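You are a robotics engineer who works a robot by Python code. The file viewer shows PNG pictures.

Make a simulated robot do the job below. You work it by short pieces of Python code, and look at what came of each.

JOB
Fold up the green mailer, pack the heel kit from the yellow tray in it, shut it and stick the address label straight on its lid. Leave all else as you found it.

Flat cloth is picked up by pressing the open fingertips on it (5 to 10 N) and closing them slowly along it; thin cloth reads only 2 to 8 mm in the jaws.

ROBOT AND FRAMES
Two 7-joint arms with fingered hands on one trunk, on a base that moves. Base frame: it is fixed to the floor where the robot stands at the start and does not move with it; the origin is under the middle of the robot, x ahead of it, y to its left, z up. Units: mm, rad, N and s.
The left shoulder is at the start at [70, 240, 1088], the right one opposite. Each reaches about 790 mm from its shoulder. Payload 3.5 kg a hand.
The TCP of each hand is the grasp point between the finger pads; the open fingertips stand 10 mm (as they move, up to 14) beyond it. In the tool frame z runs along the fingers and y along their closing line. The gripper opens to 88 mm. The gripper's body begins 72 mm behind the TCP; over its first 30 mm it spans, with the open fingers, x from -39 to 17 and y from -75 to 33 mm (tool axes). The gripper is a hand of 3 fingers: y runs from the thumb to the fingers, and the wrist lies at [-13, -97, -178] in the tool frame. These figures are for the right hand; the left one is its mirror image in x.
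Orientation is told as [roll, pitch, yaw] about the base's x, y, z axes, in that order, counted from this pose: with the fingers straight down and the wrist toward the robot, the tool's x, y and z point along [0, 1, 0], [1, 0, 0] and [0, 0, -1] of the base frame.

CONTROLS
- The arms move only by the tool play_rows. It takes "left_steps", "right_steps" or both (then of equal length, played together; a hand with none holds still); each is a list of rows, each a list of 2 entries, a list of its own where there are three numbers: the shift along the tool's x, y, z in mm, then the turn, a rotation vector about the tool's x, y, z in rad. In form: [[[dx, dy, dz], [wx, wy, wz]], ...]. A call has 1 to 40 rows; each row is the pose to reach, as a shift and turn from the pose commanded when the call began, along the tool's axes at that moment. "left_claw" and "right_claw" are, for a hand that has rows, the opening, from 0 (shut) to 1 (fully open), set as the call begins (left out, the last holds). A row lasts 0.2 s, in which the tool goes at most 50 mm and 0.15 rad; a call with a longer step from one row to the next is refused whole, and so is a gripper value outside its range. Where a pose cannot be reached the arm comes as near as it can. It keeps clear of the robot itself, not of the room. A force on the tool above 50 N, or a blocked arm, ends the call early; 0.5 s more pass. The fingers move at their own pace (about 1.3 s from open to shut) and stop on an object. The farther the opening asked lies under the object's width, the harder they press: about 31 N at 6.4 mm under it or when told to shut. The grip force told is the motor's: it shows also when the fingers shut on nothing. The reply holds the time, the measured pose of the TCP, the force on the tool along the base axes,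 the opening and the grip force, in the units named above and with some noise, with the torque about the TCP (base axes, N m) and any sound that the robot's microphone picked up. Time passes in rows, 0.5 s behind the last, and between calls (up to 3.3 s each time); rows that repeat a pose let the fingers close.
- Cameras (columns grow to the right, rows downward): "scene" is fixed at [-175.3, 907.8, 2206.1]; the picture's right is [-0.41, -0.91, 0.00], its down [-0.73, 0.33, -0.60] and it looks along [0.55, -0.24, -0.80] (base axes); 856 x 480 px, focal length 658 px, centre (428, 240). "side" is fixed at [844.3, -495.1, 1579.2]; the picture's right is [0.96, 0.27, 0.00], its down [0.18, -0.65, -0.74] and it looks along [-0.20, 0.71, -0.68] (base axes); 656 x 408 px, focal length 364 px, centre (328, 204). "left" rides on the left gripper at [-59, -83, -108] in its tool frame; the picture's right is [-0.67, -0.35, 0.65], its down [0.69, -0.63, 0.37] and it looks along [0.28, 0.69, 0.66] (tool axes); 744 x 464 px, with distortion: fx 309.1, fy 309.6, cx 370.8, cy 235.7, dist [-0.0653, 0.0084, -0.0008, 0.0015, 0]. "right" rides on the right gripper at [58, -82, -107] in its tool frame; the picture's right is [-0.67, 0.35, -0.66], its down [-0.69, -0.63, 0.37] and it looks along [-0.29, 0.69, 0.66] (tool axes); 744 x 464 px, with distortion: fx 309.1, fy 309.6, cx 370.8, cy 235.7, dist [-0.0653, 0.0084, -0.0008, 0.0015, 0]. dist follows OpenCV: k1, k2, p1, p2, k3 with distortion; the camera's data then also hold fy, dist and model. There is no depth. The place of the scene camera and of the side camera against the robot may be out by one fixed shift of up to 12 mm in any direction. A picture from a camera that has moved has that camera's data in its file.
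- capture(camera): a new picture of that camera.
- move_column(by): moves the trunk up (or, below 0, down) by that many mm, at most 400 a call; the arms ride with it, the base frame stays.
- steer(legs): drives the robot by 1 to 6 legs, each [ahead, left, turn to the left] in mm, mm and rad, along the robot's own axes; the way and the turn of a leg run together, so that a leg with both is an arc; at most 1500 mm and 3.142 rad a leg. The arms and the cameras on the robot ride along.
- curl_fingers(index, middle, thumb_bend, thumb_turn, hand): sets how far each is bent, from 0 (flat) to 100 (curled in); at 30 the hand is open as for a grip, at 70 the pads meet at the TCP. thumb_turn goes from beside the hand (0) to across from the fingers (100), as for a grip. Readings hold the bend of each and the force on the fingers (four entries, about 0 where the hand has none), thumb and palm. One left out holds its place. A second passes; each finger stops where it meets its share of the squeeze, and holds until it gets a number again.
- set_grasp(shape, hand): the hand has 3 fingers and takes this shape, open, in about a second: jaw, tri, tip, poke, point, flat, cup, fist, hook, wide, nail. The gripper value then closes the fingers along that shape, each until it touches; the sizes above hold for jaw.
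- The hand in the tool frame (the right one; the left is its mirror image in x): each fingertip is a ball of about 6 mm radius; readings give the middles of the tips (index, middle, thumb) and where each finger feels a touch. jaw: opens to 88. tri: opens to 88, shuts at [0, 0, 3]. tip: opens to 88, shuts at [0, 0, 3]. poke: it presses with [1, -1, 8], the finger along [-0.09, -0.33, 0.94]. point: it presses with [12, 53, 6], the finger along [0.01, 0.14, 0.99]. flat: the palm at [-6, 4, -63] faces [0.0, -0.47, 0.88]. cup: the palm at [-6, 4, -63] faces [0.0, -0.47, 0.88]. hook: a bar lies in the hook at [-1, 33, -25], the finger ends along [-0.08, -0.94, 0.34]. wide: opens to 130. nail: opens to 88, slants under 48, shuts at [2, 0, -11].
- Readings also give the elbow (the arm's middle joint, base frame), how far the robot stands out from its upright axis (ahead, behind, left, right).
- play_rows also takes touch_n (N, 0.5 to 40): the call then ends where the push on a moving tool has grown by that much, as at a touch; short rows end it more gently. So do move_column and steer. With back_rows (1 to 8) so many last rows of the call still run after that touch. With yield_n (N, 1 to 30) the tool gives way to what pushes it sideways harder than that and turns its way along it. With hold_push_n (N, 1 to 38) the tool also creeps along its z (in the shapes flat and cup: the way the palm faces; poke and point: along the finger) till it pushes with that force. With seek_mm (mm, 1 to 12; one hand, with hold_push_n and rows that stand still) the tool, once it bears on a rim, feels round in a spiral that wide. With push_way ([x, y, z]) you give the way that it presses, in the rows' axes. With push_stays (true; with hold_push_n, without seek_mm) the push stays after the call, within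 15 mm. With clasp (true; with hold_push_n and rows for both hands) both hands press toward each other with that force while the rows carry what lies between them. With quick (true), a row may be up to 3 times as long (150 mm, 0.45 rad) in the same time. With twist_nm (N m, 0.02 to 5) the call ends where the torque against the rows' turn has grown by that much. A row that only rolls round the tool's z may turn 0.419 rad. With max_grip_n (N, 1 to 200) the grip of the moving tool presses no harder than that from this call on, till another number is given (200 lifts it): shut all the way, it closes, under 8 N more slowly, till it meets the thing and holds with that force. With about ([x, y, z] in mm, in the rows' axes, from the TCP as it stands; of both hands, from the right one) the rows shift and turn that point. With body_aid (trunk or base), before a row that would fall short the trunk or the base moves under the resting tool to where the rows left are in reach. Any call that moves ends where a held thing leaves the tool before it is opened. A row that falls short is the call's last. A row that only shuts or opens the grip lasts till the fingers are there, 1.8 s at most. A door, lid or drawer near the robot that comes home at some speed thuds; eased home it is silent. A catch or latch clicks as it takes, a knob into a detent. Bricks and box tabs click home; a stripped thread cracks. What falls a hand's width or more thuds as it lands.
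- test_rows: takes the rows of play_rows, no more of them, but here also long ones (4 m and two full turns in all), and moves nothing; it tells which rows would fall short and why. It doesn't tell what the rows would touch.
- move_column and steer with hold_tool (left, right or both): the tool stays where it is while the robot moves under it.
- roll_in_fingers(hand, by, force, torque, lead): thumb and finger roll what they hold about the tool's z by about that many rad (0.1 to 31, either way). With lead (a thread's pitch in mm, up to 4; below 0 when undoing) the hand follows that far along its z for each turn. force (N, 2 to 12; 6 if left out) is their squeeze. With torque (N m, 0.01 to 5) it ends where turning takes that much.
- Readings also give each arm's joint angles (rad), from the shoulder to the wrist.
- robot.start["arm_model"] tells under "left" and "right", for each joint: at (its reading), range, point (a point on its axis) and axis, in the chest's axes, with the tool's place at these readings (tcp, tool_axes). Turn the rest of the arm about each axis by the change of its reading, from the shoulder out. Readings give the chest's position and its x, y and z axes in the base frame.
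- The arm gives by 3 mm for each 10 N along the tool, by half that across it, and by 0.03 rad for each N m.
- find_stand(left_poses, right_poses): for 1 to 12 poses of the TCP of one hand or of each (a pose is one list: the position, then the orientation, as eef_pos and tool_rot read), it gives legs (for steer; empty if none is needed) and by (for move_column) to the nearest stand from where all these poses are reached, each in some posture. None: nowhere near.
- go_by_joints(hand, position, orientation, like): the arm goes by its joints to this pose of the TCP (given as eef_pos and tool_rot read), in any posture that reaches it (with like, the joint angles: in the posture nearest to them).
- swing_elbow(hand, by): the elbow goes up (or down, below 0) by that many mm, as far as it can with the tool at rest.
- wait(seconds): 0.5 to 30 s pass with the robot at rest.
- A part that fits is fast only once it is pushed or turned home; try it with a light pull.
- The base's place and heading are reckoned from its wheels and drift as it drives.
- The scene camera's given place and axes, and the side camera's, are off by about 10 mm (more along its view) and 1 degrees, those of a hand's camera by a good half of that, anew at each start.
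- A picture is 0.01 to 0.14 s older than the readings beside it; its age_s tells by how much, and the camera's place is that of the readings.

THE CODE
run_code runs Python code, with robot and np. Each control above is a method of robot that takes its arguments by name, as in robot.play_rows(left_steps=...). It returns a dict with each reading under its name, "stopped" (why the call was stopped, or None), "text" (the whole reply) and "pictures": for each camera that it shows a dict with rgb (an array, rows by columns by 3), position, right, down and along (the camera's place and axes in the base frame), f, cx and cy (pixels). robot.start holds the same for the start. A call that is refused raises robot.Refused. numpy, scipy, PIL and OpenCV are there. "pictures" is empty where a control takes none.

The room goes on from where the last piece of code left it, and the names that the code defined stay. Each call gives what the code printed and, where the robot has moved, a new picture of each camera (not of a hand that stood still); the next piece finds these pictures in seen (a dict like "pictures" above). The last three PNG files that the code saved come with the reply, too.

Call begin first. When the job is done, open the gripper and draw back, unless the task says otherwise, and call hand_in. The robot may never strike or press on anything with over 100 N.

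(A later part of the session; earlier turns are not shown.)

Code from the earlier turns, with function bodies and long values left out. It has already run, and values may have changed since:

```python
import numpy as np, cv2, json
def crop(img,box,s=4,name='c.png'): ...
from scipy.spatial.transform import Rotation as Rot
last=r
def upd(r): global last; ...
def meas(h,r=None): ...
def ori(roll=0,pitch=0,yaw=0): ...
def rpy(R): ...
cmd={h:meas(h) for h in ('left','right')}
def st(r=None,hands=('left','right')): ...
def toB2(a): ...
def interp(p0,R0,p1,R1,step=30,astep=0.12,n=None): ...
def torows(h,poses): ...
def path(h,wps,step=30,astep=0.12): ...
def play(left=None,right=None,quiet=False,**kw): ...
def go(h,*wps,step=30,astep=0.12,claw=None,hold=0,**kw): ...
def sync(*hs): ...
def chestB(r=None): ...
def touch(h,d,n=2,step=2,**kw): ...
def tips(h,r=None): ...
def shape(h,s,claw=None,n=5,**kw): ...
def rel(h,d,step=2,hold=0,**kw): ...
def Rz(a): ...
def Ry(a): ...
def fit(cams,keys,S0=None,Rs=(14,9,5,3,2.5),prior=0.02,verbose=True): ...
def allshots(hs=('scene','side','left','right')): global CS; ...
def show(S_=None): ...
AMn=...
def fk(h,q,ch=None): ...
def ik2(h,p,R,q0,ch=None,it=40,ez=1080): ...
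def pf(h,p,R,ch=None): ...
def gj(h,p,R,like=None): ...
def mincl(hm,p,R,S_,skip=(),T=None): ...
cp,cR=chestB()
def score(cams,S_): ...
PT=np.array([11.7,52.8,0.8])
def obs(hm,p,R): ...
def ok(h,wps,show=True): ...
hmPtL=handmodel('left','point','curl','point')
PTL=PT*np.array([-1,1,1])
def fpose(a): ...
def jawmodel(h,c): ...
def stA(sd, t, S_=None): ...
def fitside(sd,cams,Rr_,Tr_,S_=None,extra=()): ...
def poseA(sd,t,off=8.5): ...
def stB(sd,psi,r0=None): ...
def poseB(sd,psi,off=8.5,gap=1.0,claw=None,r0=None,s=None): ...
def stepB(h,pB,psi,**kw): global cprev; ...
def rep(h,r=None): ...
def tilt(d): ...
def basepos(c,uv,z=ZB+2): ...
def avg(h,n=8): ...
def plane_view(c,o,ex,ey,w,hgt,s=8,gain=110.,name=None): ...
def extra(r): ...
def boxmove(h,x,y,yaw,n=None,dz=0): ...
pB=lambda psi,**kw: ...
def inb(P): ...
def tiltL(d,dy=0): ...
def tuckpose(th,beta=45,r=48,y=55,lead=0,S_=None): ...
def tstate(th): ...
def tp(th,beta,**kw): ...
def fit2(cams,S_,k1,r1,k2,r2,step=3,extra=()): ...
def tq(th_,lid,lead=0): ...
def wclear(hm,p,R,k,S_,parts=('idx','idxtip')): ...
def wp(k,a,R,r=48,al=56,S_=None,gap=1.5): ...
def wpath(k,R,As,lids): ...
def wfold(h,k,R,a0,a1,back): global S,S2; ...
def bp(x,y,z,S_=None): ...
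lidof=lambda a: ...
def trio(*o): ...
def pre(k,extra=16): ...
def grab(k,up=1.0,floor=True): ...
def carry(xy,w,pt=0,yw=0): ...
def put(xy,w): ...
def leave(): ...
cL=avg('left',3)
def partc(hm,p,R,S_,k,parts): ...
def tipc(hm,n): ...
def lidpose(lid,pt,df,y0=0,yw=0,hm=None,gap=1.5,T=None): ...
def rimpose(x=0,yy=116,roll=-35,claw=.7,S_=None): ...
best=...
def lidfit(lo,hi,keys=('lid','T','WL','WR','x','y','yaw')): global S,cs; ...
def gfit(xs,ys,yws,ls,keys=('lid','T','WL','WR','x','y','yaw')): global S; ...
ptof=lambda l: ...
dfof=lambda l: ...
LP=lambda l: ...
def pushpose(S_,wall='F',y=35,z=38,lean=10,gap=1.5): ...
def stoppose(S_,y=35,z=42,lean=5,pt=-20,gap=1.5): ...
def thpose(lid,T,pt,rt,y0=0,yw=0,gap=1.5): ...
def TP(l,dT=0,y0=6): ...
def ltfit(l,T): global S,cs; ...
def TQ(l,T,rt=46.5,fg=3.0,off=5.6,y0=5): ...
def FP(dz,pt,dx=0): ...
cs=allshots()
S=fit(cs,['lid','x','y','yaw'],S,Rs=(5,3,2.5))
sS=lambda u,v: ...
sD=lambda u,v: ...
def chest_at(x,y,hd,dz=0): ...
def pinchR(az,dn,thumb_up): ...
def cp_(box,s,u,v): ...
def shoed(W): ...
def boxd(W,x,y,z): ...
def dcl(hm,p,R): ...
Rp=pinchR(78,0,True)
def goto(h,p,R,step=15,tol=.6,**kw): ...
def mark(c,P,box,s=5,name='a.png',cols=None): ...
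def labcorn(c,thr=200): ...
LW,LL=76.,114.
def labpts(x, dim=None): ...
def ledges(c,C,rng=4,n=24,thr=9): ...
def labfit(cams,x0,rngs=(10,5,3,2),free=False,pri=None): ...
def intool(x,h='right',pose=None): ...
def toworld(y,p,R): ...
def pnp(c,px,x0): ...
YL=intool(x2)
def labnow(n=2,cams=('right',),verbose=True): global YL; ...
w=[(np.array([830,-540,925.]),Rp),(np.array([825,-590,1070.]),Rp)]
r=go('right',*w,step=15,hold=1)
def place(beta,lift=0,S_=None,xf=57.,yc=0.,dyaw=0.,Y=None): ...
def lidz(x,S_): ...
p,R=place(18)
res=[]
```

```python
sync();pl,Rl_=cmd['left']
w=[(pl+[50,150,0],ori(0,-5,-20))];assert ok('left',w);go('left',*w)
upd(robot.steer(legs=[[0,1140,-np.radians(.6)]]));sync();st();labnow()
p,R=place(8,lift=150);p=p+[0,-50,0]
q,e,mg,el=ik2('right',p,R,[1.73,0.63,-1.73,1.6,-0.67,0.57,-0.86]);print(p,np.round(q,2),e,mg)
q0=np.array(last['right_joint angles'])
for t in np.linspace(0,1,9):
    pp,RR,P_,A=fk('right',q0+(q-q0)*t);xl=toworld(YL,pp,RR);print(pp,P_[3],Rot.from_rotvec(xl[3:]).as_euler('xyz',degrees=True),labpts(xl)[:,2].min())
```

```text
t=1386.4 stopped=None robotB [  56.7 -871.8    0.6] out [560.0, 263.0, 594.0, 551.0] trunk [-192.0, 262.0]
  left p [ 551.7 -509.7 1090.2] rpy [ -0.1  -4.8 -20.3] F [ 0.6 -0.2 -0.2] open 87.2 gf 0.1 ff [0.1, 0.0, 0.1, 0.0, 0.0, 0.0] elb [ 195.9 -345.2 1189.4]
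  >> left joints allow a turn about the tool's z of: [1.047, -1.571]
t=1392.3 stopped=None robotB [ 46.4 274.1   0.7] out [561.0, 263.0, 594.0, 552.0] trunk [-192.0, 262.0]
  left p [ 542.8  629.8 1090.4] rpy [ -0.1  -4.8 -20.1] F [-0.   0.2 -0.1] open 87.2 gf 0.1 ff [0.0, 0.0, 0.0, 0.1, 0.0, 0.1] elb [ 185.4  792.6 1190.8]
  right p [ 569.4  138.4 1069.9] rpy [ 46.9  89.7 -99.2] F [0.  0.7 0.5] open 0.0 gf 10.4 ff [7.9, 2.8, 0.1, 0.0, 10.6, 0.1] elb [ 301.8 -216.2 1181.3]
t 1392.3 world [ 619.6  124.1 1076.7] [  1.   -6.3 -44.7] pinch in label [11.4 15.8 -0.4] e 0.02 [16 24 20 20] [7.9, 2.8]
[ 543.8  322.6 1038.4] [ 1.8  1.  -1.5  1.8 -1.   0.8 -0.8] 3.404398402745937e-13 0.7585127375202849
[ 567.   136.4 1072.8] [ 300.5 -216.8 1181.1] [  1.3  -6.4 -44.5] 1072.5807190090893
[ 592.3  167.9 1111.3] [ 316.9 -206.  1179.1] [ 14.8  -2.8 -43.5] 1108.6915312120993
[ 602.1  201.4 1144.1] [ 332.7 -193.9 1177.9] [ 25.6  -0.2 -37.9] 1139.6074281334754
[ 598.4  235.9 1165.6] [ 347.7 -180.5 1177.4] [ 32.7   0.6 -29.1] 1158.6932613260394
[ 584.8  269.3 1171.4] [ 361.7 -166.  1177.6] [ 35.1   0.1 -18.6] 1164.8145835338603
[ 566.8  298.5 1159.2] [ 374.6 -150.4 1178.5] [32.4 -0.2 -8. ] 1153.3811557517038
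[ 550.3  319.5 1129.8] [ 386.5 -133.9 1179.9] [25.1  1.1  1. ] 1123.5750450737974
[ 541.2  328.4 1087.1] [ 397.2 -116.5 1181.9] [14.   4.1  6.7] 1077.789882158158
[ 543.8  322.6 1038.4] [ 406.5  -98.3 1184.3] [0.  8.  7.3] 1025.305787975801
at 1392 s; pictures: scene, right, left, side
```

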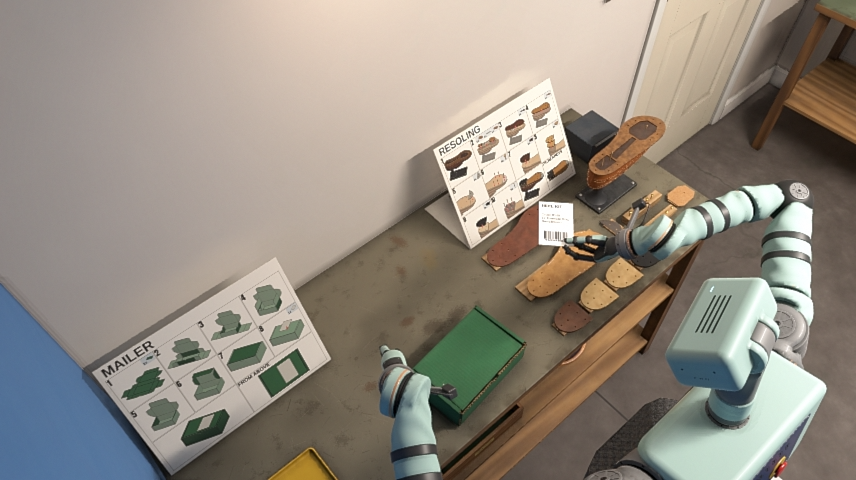

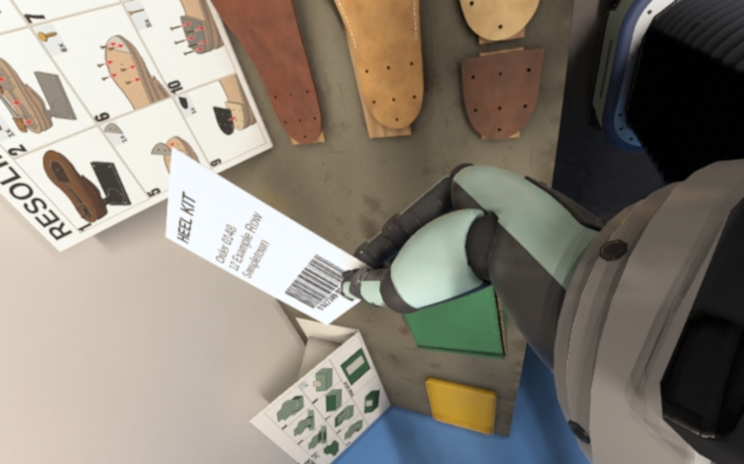

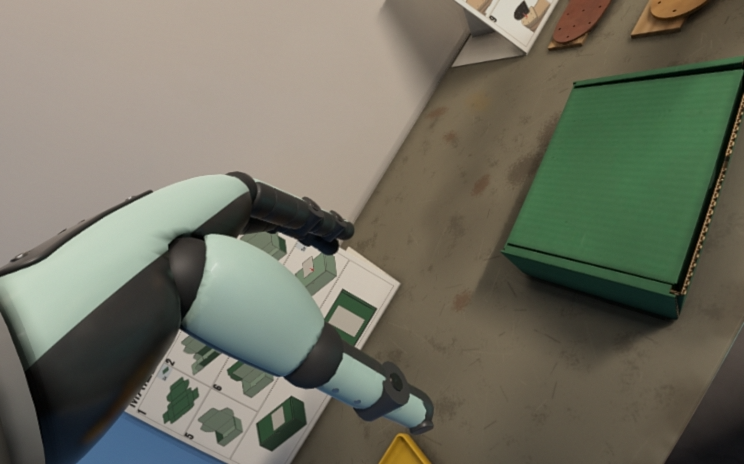

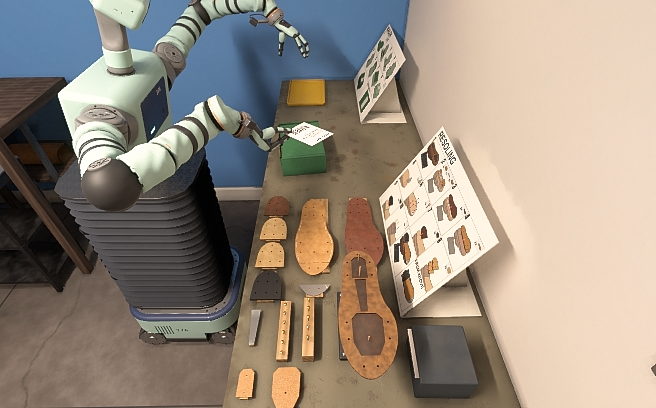

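```python
gj('right',p,R,like=q);labnow()
allshots();cs=[CS['left'],CS['right']]
best=max((float(score(cs,dict(S,x=x,y=y,yaw=yw))),x,y,yw) for x in np.arange(555,616,6) for y in np.arange(373,445,6) for yw in (4,7,10));print(best)
S=fit(cs,['x','y','yaw'],dict(S,x=best[1],y=best[2],yaw=best[3]),Rs=(10,6,4,3))
S=fit(cs,['x','y','yaw','lid'],S,Rs=(4,3,2.5));show(S)
```

```text
Traceback (most recent call last):
  File "code213", line 1, in <module>
    gj('right',p,R,like=q);labnow()
    ~~^^^^^^^^^^^^^^^^^^^^
  File "code32", line 5, in gj
    r=upd(robot.go_by_joints(hand=h,position=pp,orientation=oo,like=list(map(float,q))));cmd[h]=meas(h);st(r,[h]);print('   q',r[h+'_joint angles']);return r
          ~~~~~~~~~~~~~~~~~~^^^^^^^^^^^^^^^^^^^^^^^^^^^^^^^^^^^^^^^^^^^^^^^^^^^^^^^^^^^
Refused: it found no way there; nothing moved
at 1392 s; pictures: scene, side
```

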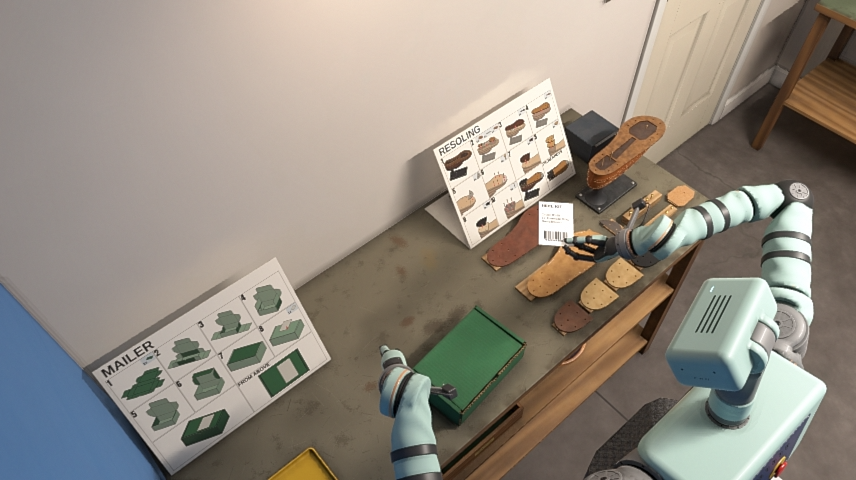

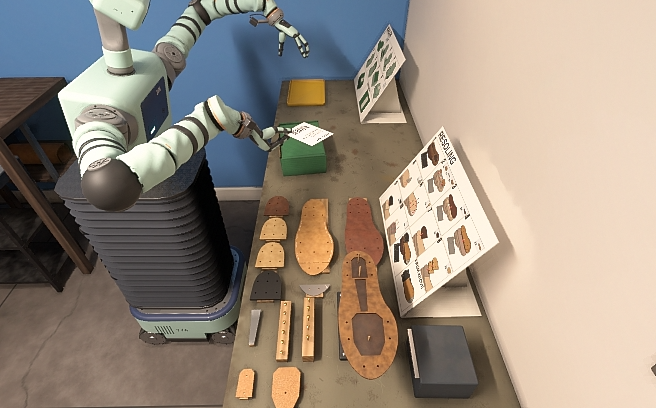

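```python
sync()
ws=[]
for t in np.linspace(0,1,25)[1:]:
    pp,RR,P_,A=fk('right',q0+(q-q0)*t);ws.append((pp,RR))
print(robot.test_rows(right_steps=torows('right',ws))['text'][:600])
w2=ws+interp(*ws[-1],*place(18),20)
print(len(w2),robot.test_rows(right_steps=torows('right',w2))['text'][:600])
w3=path('right',[(p,R),place(18)],20,.08)
print(len(w3),robot.test_rows(right_steps=torows('right',w3))['text'][:600])
```

```text
every row is in reach
right fingertips at the last pose, as now bent (base frame): [[436.0, 466.0, 1034.0], [422.0, 463.0, 1035.0], [434.0, 464.0, 1043.0]]
32 every row is in reach
right fingertips at the last pose, as now bent (base frame): [[424.0, 515.0, 901.0], [411.0, 512.0, 905.0], [424.0, 514.0, 910.0]]
20 every row is in reach
right fingertips at the last pose, as now bent (base frame): [[424.0, 515.0, 901.0], [411.0, 512.0, 905.0], [424.0, 514.0, 910.0]]
at 1392 s; pictures: scene, side
```

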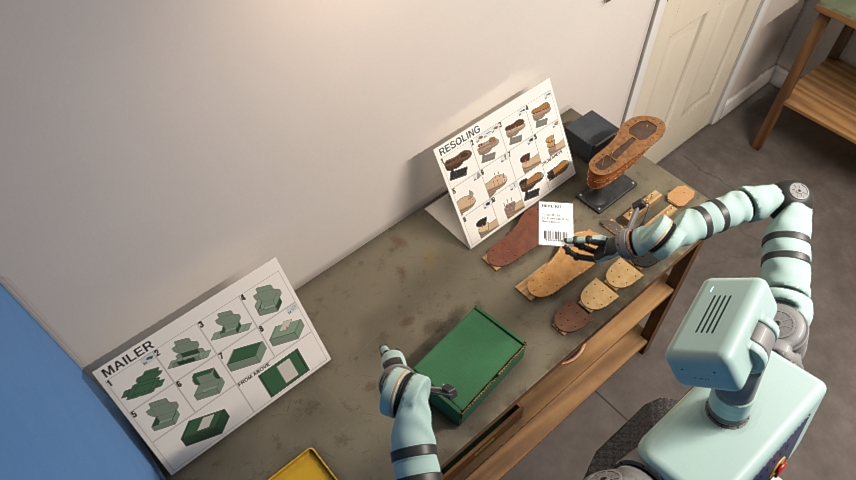

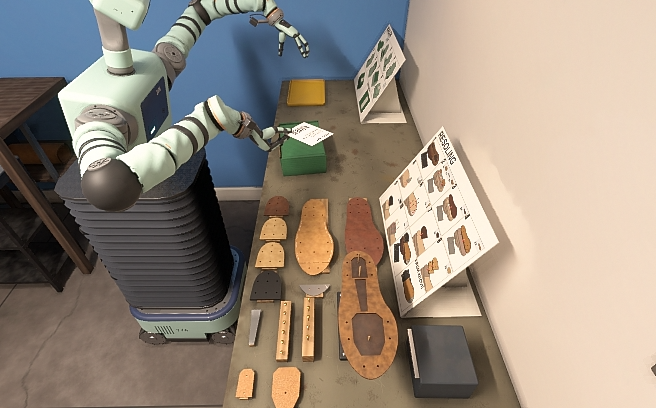

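```python
play(right=ws+[ws[-1]]*2);print(last['right_joint angles']);labnow()
allshots();cs=[CS['left'],CS['right']]
best=max((float(score(cs,dict(S,x=x,y=y,yaw=yw))),x,y,yw) for x in np.arange(555,616,6) for y in np.arange(373,445,6) for yw in (4,7,10));print(best)
S=fit(cs,['x','y','yaw'],dict(S,x=best[1],y=best[2],yaw=best[3]),Rs=(10,6,4,3))
S=fit(cs,['x','y','yaw','lid'],S,Rs=(4,3,2.5));show(S)
```

```text
t=1397.7 stopped=None robotB [ 46.3 273.9   0.7] out [586.0, 263.0, 595.0, 357.0] trunk [-192.0, 262.0]
  right p [ 543.9  321.  1039.3] rpy [ -72.9   75.7 -167.2] F [0.1 0.2 0.3] open 0.0 gf 10.2 ff [7.6, 3.4, 0.0, 0.0, 11.1, 0.0] elb [ 375.1  -18.3 1316.8]
  >> right joints allow a turn about the tool's z of: [6.283, -4.712]
[2.405, 0.785, -2.328, 1.761, 0.286, 0.724, -1.7]
t 1397.7 world [ 587.   352.9 1032.9] [0.2 7.7 7. ] pinch in label [10.6 14.6  1.1] e 0.02 [16 24 24 20] [7.6, 3.4]
(374.913330078125, np.int64(573), np.int64(415), 7)
fit {'x': 572.5, 'y': 416.5, 'yaw': 8.3} med 0.61 n 671 {}
fit {'x': 572.3, 'y': 416.7, 'yaw': 8.6, 'lid': 90.2} med 0.47 n 655 {'lid': 169}
at 1398 s; pictures: scene, right, side, a.png, b.png, c.png
```

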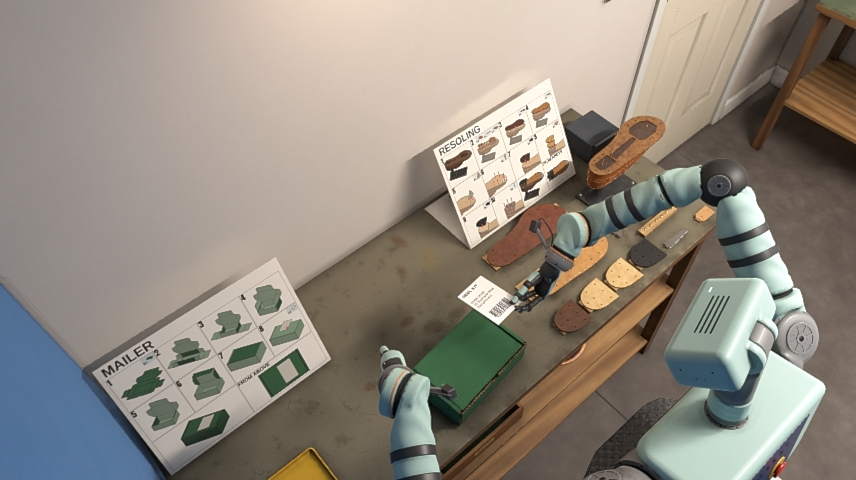

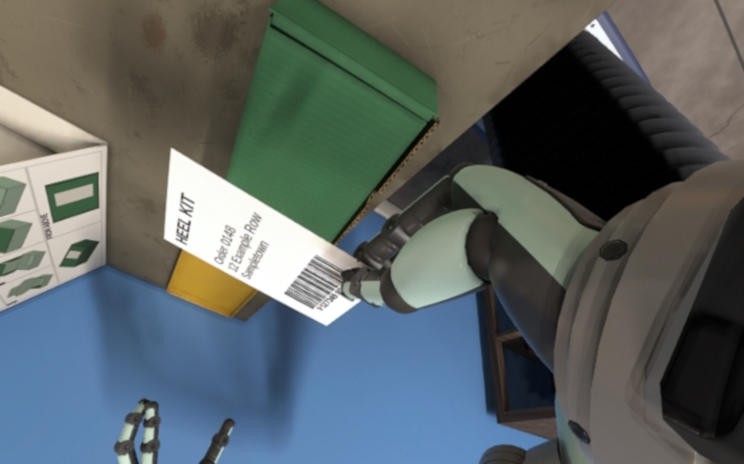

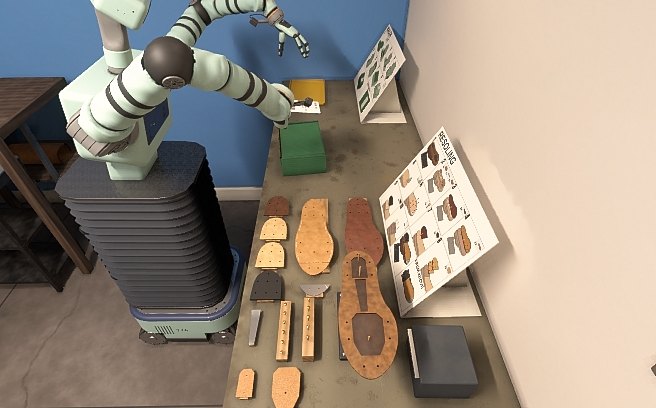

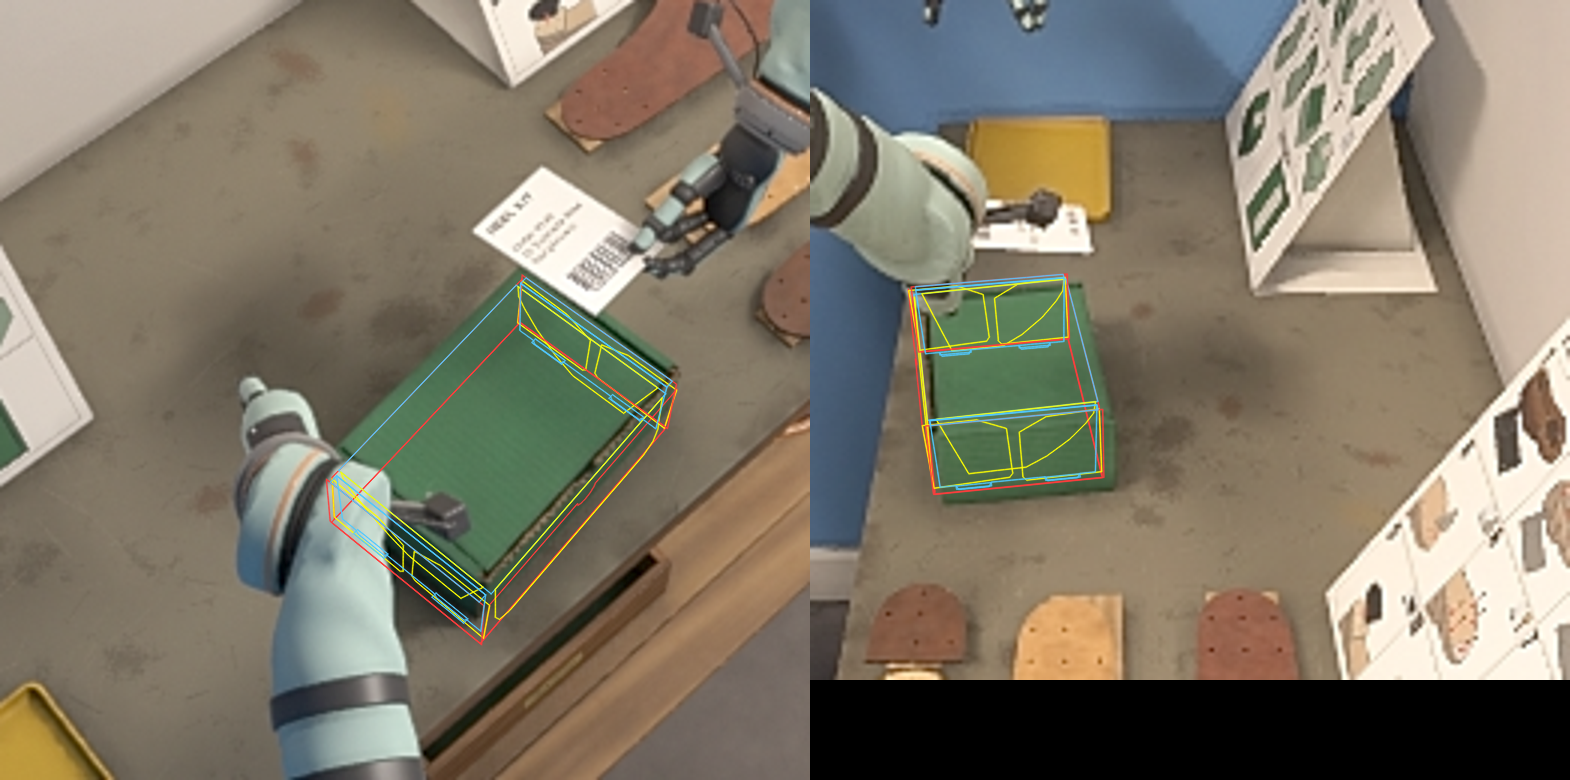

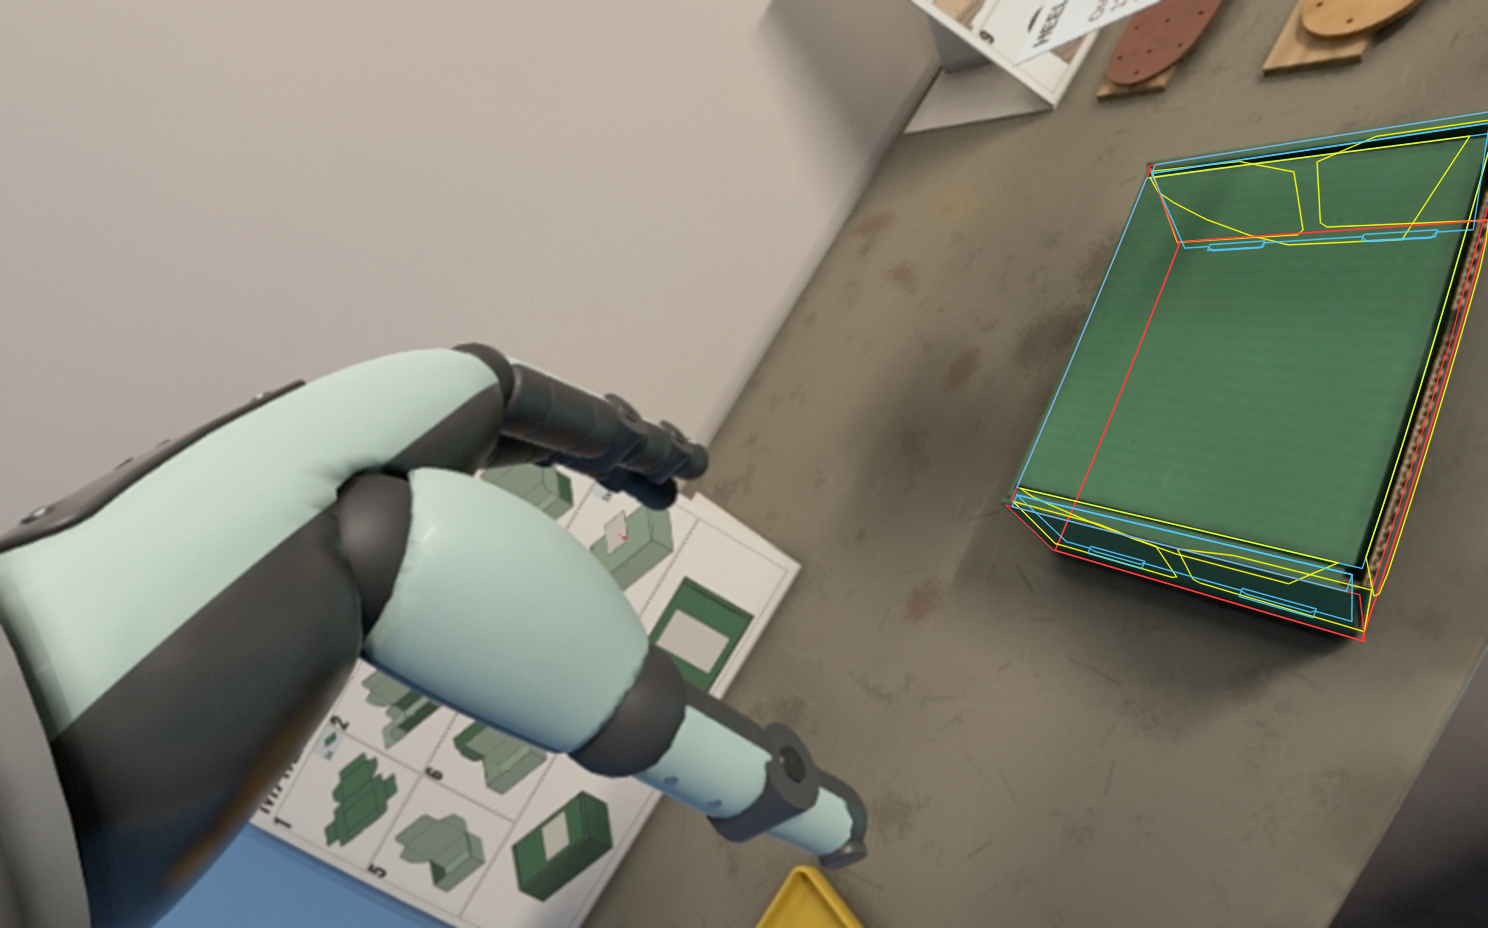

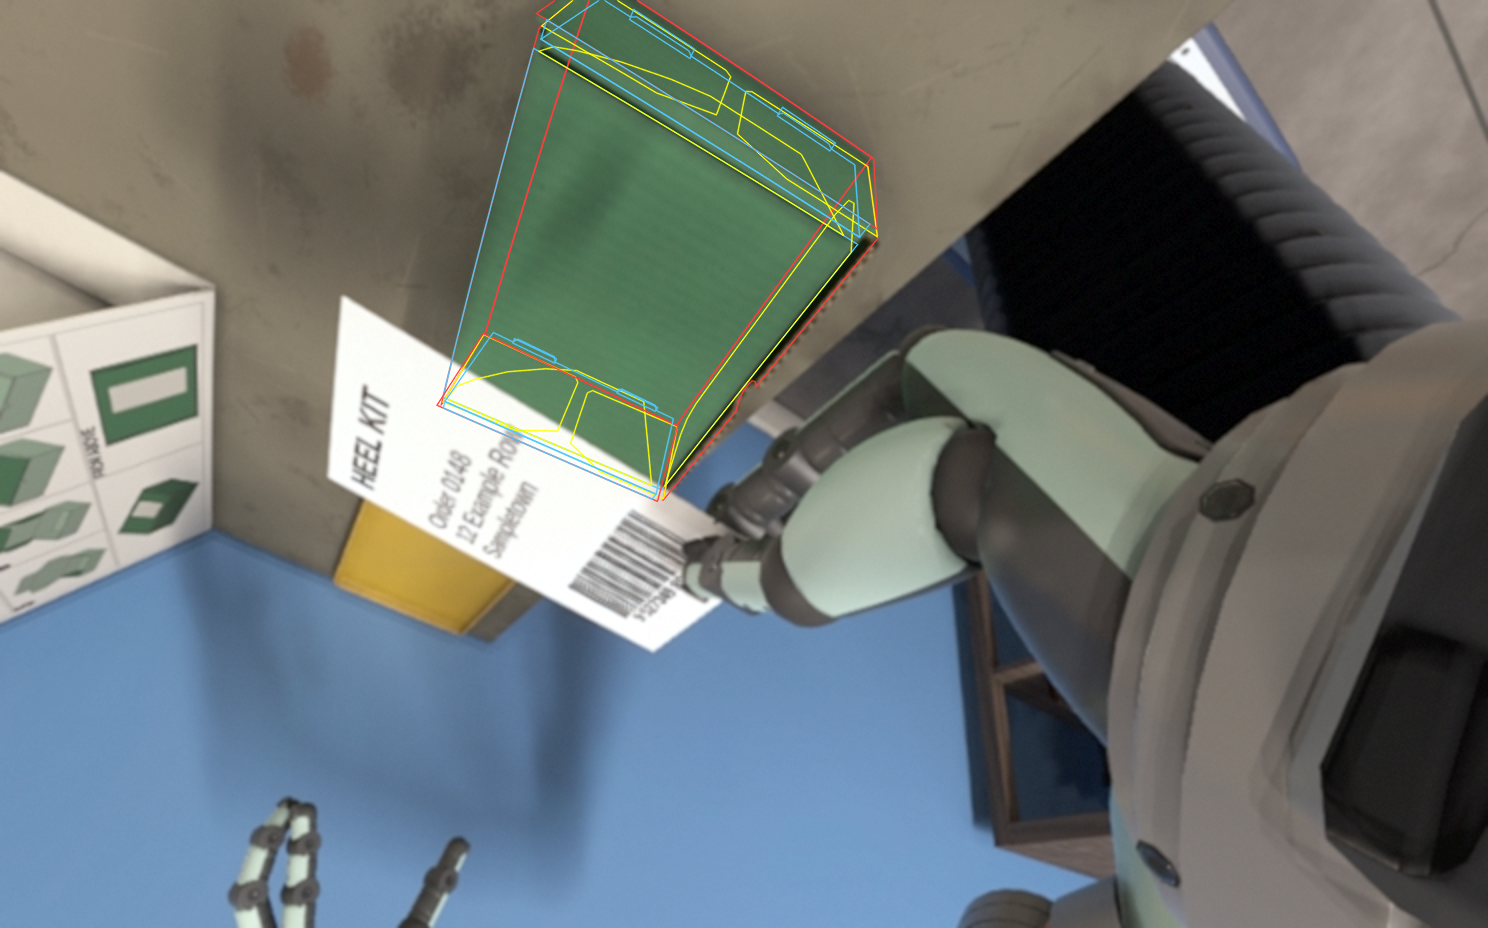

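```python
hm0=jawmodel('right',0.0)
for b in (14,16,18,20,22):
    p,R=place(b);print(b,round(mincl(hm0,p,R,S),1))
print(last['right_fingertips'])
p,R=place(19,lift=15);sync()
assert ok('right',path('right',[(p,R)],20,.08))
goto('right',p,R,step=12);labnow()
shape('left','point')
RL=ori(0,-5,-55)
def ltip(P,R=None): R=RL if R is None else R;return np.array(P,float)-R@PTL,R
w=[ltip(bp(50,70,170))];sync('left');print(w,ok('left',path('left',w,20,.08)),mincl(hmPtL,*w[0],S))
def hdist(pl,Rl,pr,Rr,hl=None,hr=None):
    A,_=hl or hmPtL;B,_=hr or hm0;Wa=pl+A[:,:3]@Rl.T;Wb=pr+B[:,:3]@Rr.T
    return (np.linalg.norm(Wa[:,None]-Wb[None],axis=2)-A[:,3][:,None]-B[:,3][None]).min()
print(hdist(*ltip(bp(50,0,82)),*place(19)),mincl(hmPtL,*ltip(bp(50,0,82)),S,skip=('idxtip',)))
go('left',*w,step=25,hold=1)
```

```text
14 -1.9
16 2.2
18 6.3
20 10.5
22 14.5
[[5.5, 2.2, 3.1], [-8.6, 5.5, 2.8], [0.1, -4.9, 2.4]]
t=1402.2 stopped=None robotB [ 46.3 273.9   0.7] out [598.0, 263.0, 596.0, 300.0] trunk [-192.0, 262.0]
  right p [534.2 384.7 925.2] rpy [ -75.2   64.6 -168. ] F [-0.8  0.3  0.3] open 0.0 gf 9.6 ff [7.7, 3.4, 0.0, 0.0, 11.1, 0.0] elb [ 424.6   43.9 1231. ]
  >> right joints allow a turn about the tool's z of: [6.283, -4.887]
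t 1402.2 world [573.9 417.5 911.3] [ 0.  19.2  8.2] pinch in label [11.5 14.2 -0.5] e 0.03 [16 24 24 20] [7.7, 3.4]
[(array([590.7, 543.3, 968.4]), array([[ 0.8,  0.6,  0. ],
       [ 0.6, -0.8, -0.1],
       [ 0. ,  0.1, -1. ]]))] True 89.06968777808554
75.55938738052735 11.837616700890816
t=1405.8 stopped=None robotB [ 46.3 273.9   0.7] out [598.0, 263.0, 568.0, 300.0] trunk [-192.0, 262.0]
  left p [588.6 543.3 969.6] rpy [  0.1  -5.2 -54.8] F [ 0.1 -0.2 -0.2] open 80.3 gf 0.0 ff [0.1, 0.0, 0.1, 0.0, 0.1, 0.0] elb [ 280.6  765.3 1074.1]
  >> left joints allow a turn about the tool's z of: [1.047, -2.094]
at 1406 s; pictures: scene, right, left, side
```

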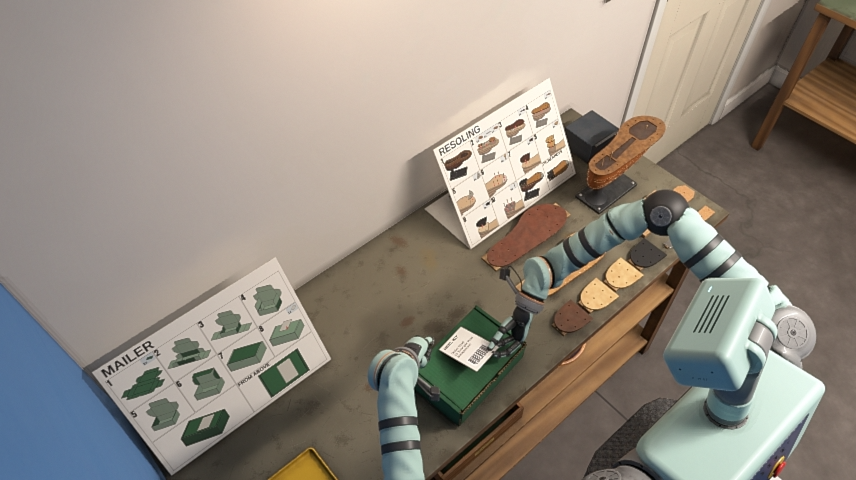

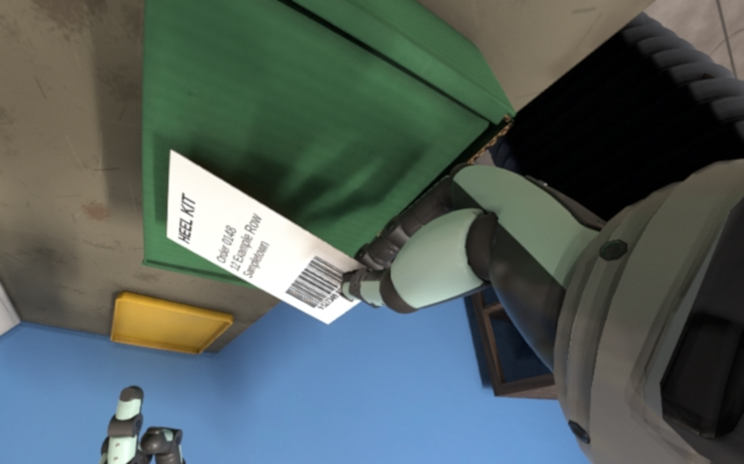

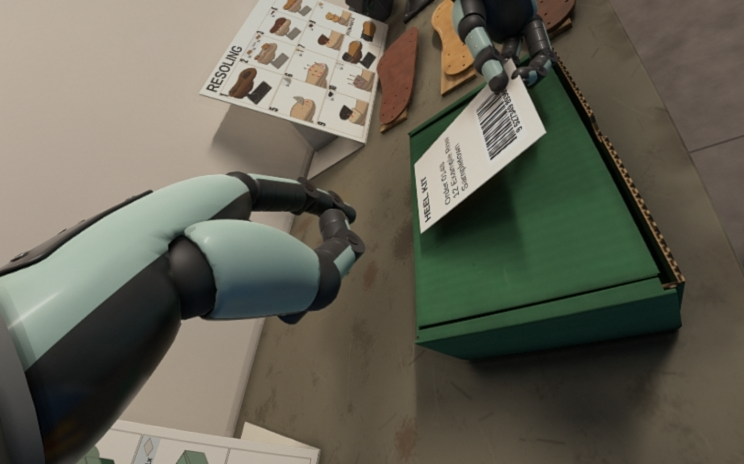

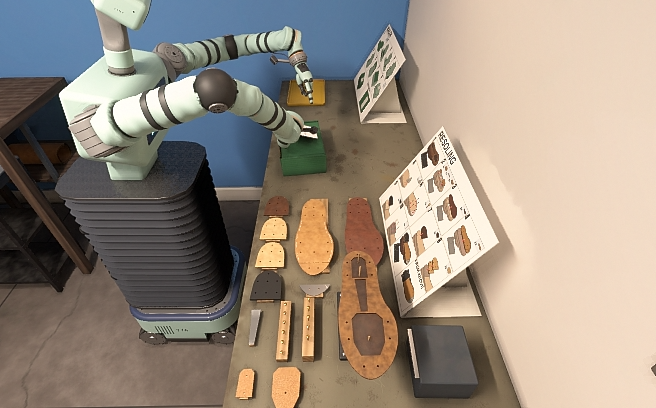

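```python
def relpose(x,S_):
    Rb=Rz(S_['yaw']);o=np.array([S_['x'],S_['y'],S_['z']]);C=(labpts(x)-o)@Rb
    return C,Rot.from_matrix(Rb.T@Rot.from_rotvec(x[3:6]).as_matrix()).as_euler('xyz',degrees=True)
def both():
    global cL,cR,S
    cL,cR=avg('left',3),avg('right',3);x0=toworld(YL,*meas('right'))
    for nm,cc in (('L',[cL]),('R',[cR]),('LR',[cL,cR])):
        Sx=fit(cc,['x','y','yaw']+(['z','lid'] if nm=='LR' else []),S,Rs=(5,3,2.5),verbose=False);x,e,n=labfit(cc,x0,(6,3,2));C,a=relpose(x,Sx)
        print(nm,'box',[round(Sx[k],1) for k in('x','y','yaw','z','lid')],'far edge',C[3],C[2],'rpy',a,round(e,2),n)
    return Sx,x
Sx,x=both()
CS={'left':cL,'right':cR};show(Sx)
```

```text
L box [573.1, 416.7, 8.0, 802.2, 90.2] far edge [ 55.6 -37.3  92.8] [54.3 38.6 89.8] rpy [-2.4 18.6  0.2] 0.02 [21 24 24 21]
R box [571.9, 418.6, 8.3, 802.2, 90.2] far edge [ 55.6 -38.8  91.4] [54.7 37.1 89.4] rpy [-1.6 19.2  0.2] 0.02 [16 24 24 21]
LR box [571.9, 417.5, 8.1, 803.4, 90.8] far edge [ 56.  -38.6  91.2] [55.2 37.3 88.5] rpy [-2.1 19.  -0.2] 0.25 [38 48 48 42]
Traceback (most recent call last):
  File "code217", line 12, in <module>
    CS={'left':cL,'right':cR};show(Sx)
                              ~~~~^^^^
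  File "code21", line 83, in show
    if h in CS: overlay(CS[h],S_,None,2,n)
                ~~~~~~~^^^^^^^^^^^^^^^^^^^
  File "code19", line 39, in overlay
    im=np.array(Image.fromarray(c['rgb']).crop(box).resize(((box[2]-box[0])*s,(box[3]-box[1])*s),Image.BICUBIC))
                ~~~~~~~~~~~~~~~^^^^^^^^^^
TypeError: Cannot handle this data type: (1, 1, 3), <f8
at 1406 s; pictures: none, as the robot has not moved
```

```python
S=dict(S,x=572.3,y=417.5,yaw=8.15,z=802.8,lid=90.6)
labnow()
p,R=place(17.5,lift=3,xf=57.5);print(mincl(hm0,p,R,S))
sync();go('right',(p,R),step=3,hold=2,quiet=True);st(hands=['right']);print(p)
w=[ltip(bp(50,0,125)),ltip(bp(50,0,98))]
sync('left');assert ok('left',path('left',w,20,.08));go('left',*w,step=12,hold=2)
labnow();Sx,x=both();print('left tip in box',inb(tips('left')[0]) if True else '')
```

```text
t 1405.8 world [573.4 417.8 911.5] [-1.6 19.2  8.5] pinch in label [11.7 14.2 -1. ] e 0.02 [16 24 24 21] [9.0, 2.7]
4.749297166098216
t=1407.5 stopped=None robotB [ 46.3 273.9   0.7] out [595.0, 263.0, 568.0, 305.0] trunk [-192.0, 262.0]
  right p [535.9 385.2 907.6] rpy [ -79.    66.3 -172.3] F [ 0.9 -0.3 -1.2] open 0.0 gf 10.5 ff [8.2, 3.0, 0.0, 0.0, 11.3, 0.0] elb [ 428.8   36.7 1211.6]
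  >> right joints allow a turn about the tool's z of: [6.283, -4.712]
[535.2 385.2 908. ]
t=1410.8 stopped=None robotB [ 46.3 273.9   0.7] out [595.0, 263.0, 539.0, 305.0] trunk [-192.0, 262.0]
  left p [601.5 474.  895.6] rpy [ -0.1  -5.1 -55.3] F [-0.1  0.2 -0.2] open 80.3 gf 0.0 ff [0.1, 0.1, 0.1, 0.0, 0.0, 0.0] elb [ 307.9  734.6 1020.7]
  >> left joints allow a turn about the tool's z of: [1.571, -1.92]
t 1410.8 world [574.5 418.  894.4] [ 0.4 18.7  9.2] pinch in label [12.3 14.7 -0.3] e 0.02 [16 23 23 21] [8.3, 3.2]
L box [571.9, 416.8, 8.3, 802.8, 90.6] far edge [ 57.6 -36.9  74. ] [56.9 39.1 73.7] rpy [-0.3 18.1  0.4] 0.02 [22 24 24 20]
R box [571.6, 418.5, 8.5, 802.8, 90.6] far edge [ 57.2 -38.3  73. ] [56.4 37.7 73.6] rpy [ 0.4 18.7  0.7] 0.01 [16 23 23 21]
LR box [571.6, 417.6, 8.2, 802.9, 91.4] far edge [ 57.2 -37.7  73.7] [56.8 38.3 73.6] rpy [-0.1 18.3  0.3] 0.28 [37 47 47 42]
left tip in box [49.2 -0.7 97.6]
at 1411 s; pictures: scene, right, left, side
```

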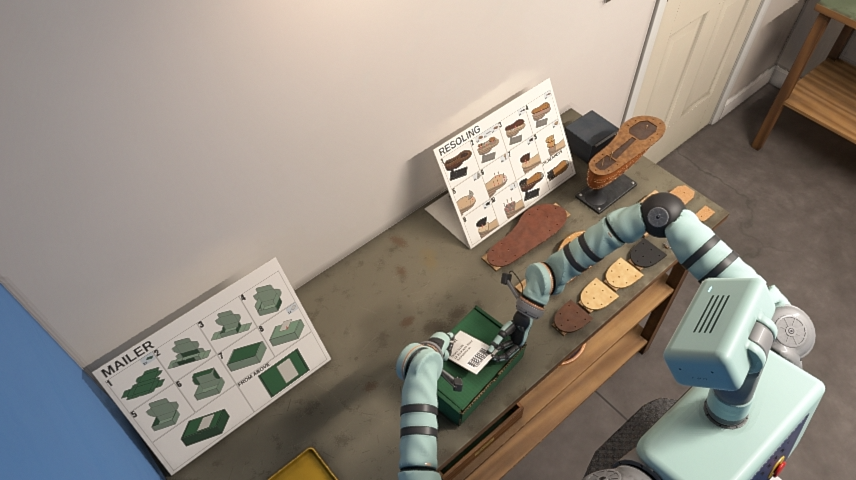

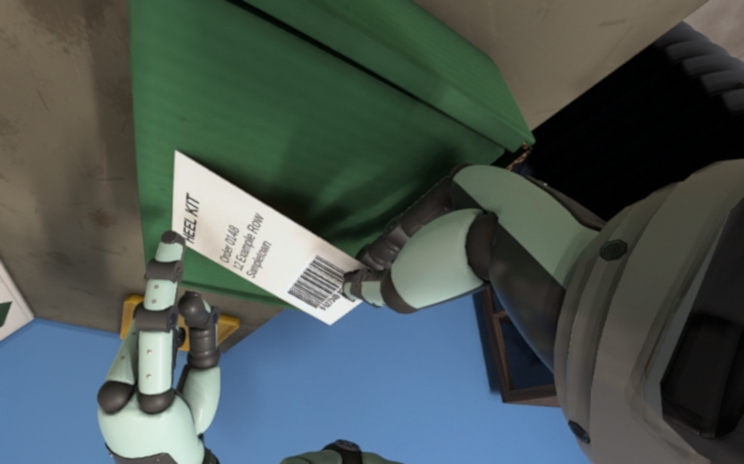

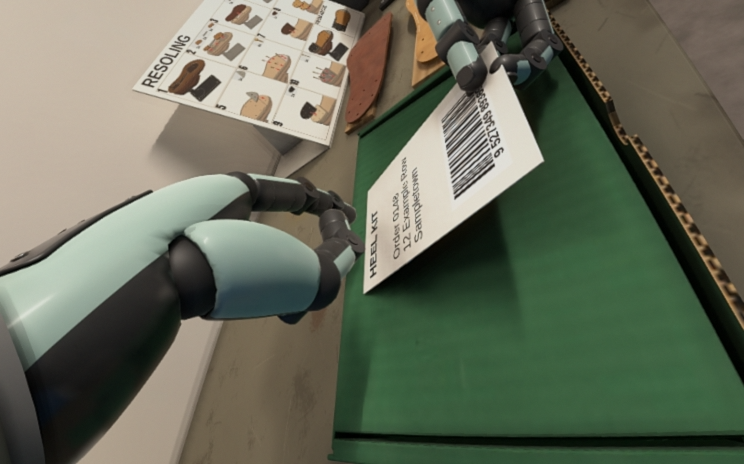

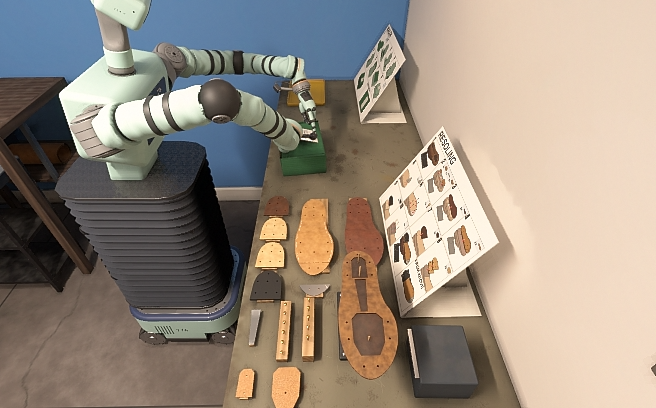

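```python
mark(cR,[tips('left')[0],bp(49,0,77)],(110,130,310,330),5,'a.png')
rel('right',[0,0,-1.2],step=.6,quiet=True)
r=touch('left',[0,0,-20],n=2.2,step=1.2);print(inb(tips('left')[0]))
upd(robot.wait(seconds=.6));st();print(inb(tips('left')[0]))
labnow();Sx,x=both();crop(cR['rgb'],(110,110,470,370),3,'b.png')
```

```text
t=1415.8 stopped=stopped in row 17 (left hand): the force on the tool changed by as much as was asked; the commanded pose now lies on the row's line, as far along as the tool got robotB [ 46.3 273.9   0.7] out [595.0, 263.0, 537.0, 305.0] trunk [-192.0, 263.0]
  left p [601.  473.3 879.3] rpy [ -0.1  -5.2 -55.3] F [0.4 0.7 1.6] open 0.2 gf 0.1 ff [1.4, 0.1, 0.1, 0.0, 0.0, 0.1] elb [ 306.8  730.9 1013.6]
  >> left joints allow a turn about the tool's z of: [1.745, -1.92]
  >> stopped in row 17 (left hand): the force on the tool changed by as much as was asked; the commanded pose now lies on the row's line, as far along as the tool got
[48.6 -1.3 81.4]
t=1416.4 stopped=None robotB [ 46.3 273.9   0.7] out [595.0, 263.0, 537.0, 305.0] trunk [-192.0, 263.0]
  left p [600.7 474.8 878.1] rpy [ -0.1  -5.2 -55.3] F [0.3 0.8 1.6] open 80.8 gf 0.1 ff [1.1, 0.0, 0.0, 0.1, 0.0, 0.0] elb [ 306.1  735.  1013.1]
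  right p [536.6 384.7 908.1] rpy [ -79.    66.3 -172.2] F [ 0.4 -0.3  0.5] open 0.0 gf 9.6 ff [7.7, 3.5, 0.0, 0.1, 11.1, 0.1] elb [ 430.    35.8 1211.2]
[48.4 -0.  81.3]
t 1416.4 world [573.8 418.  893.8] [ 0.4 18.3  9. ] pinch in label [13.4 13.9  1.5] e 0.02 [16 22 15 21] [7.7, 3.5]
L box [572.0, 416.6, 8.2, 802.8, 90.6] far edge [ 55.8 -37.7  73.8] [55.  38.3 73.3] rpy [-0.4 17.8  0.5] 0.02 [21 22  9 19]
R box [571.0, 419.2, 8.5, 802.8, 90.6] far edge [ 57.  -38.9  72.8] [56.4 37.1 73.3] rpy [ 0.4 18.3  0.6] 0.04 [16 22 14 21]
LR box [571.7, 417.2, 8.2, 802.1, 90.4] far edge [ 56.  -37.6  74.9] [55.4 38.4 74.9] rpy [-0.  17.7  0.5] 0.28 [37 44 22 40]
at 1416 s; pictures: scene, left, side, a.png, b.png
```

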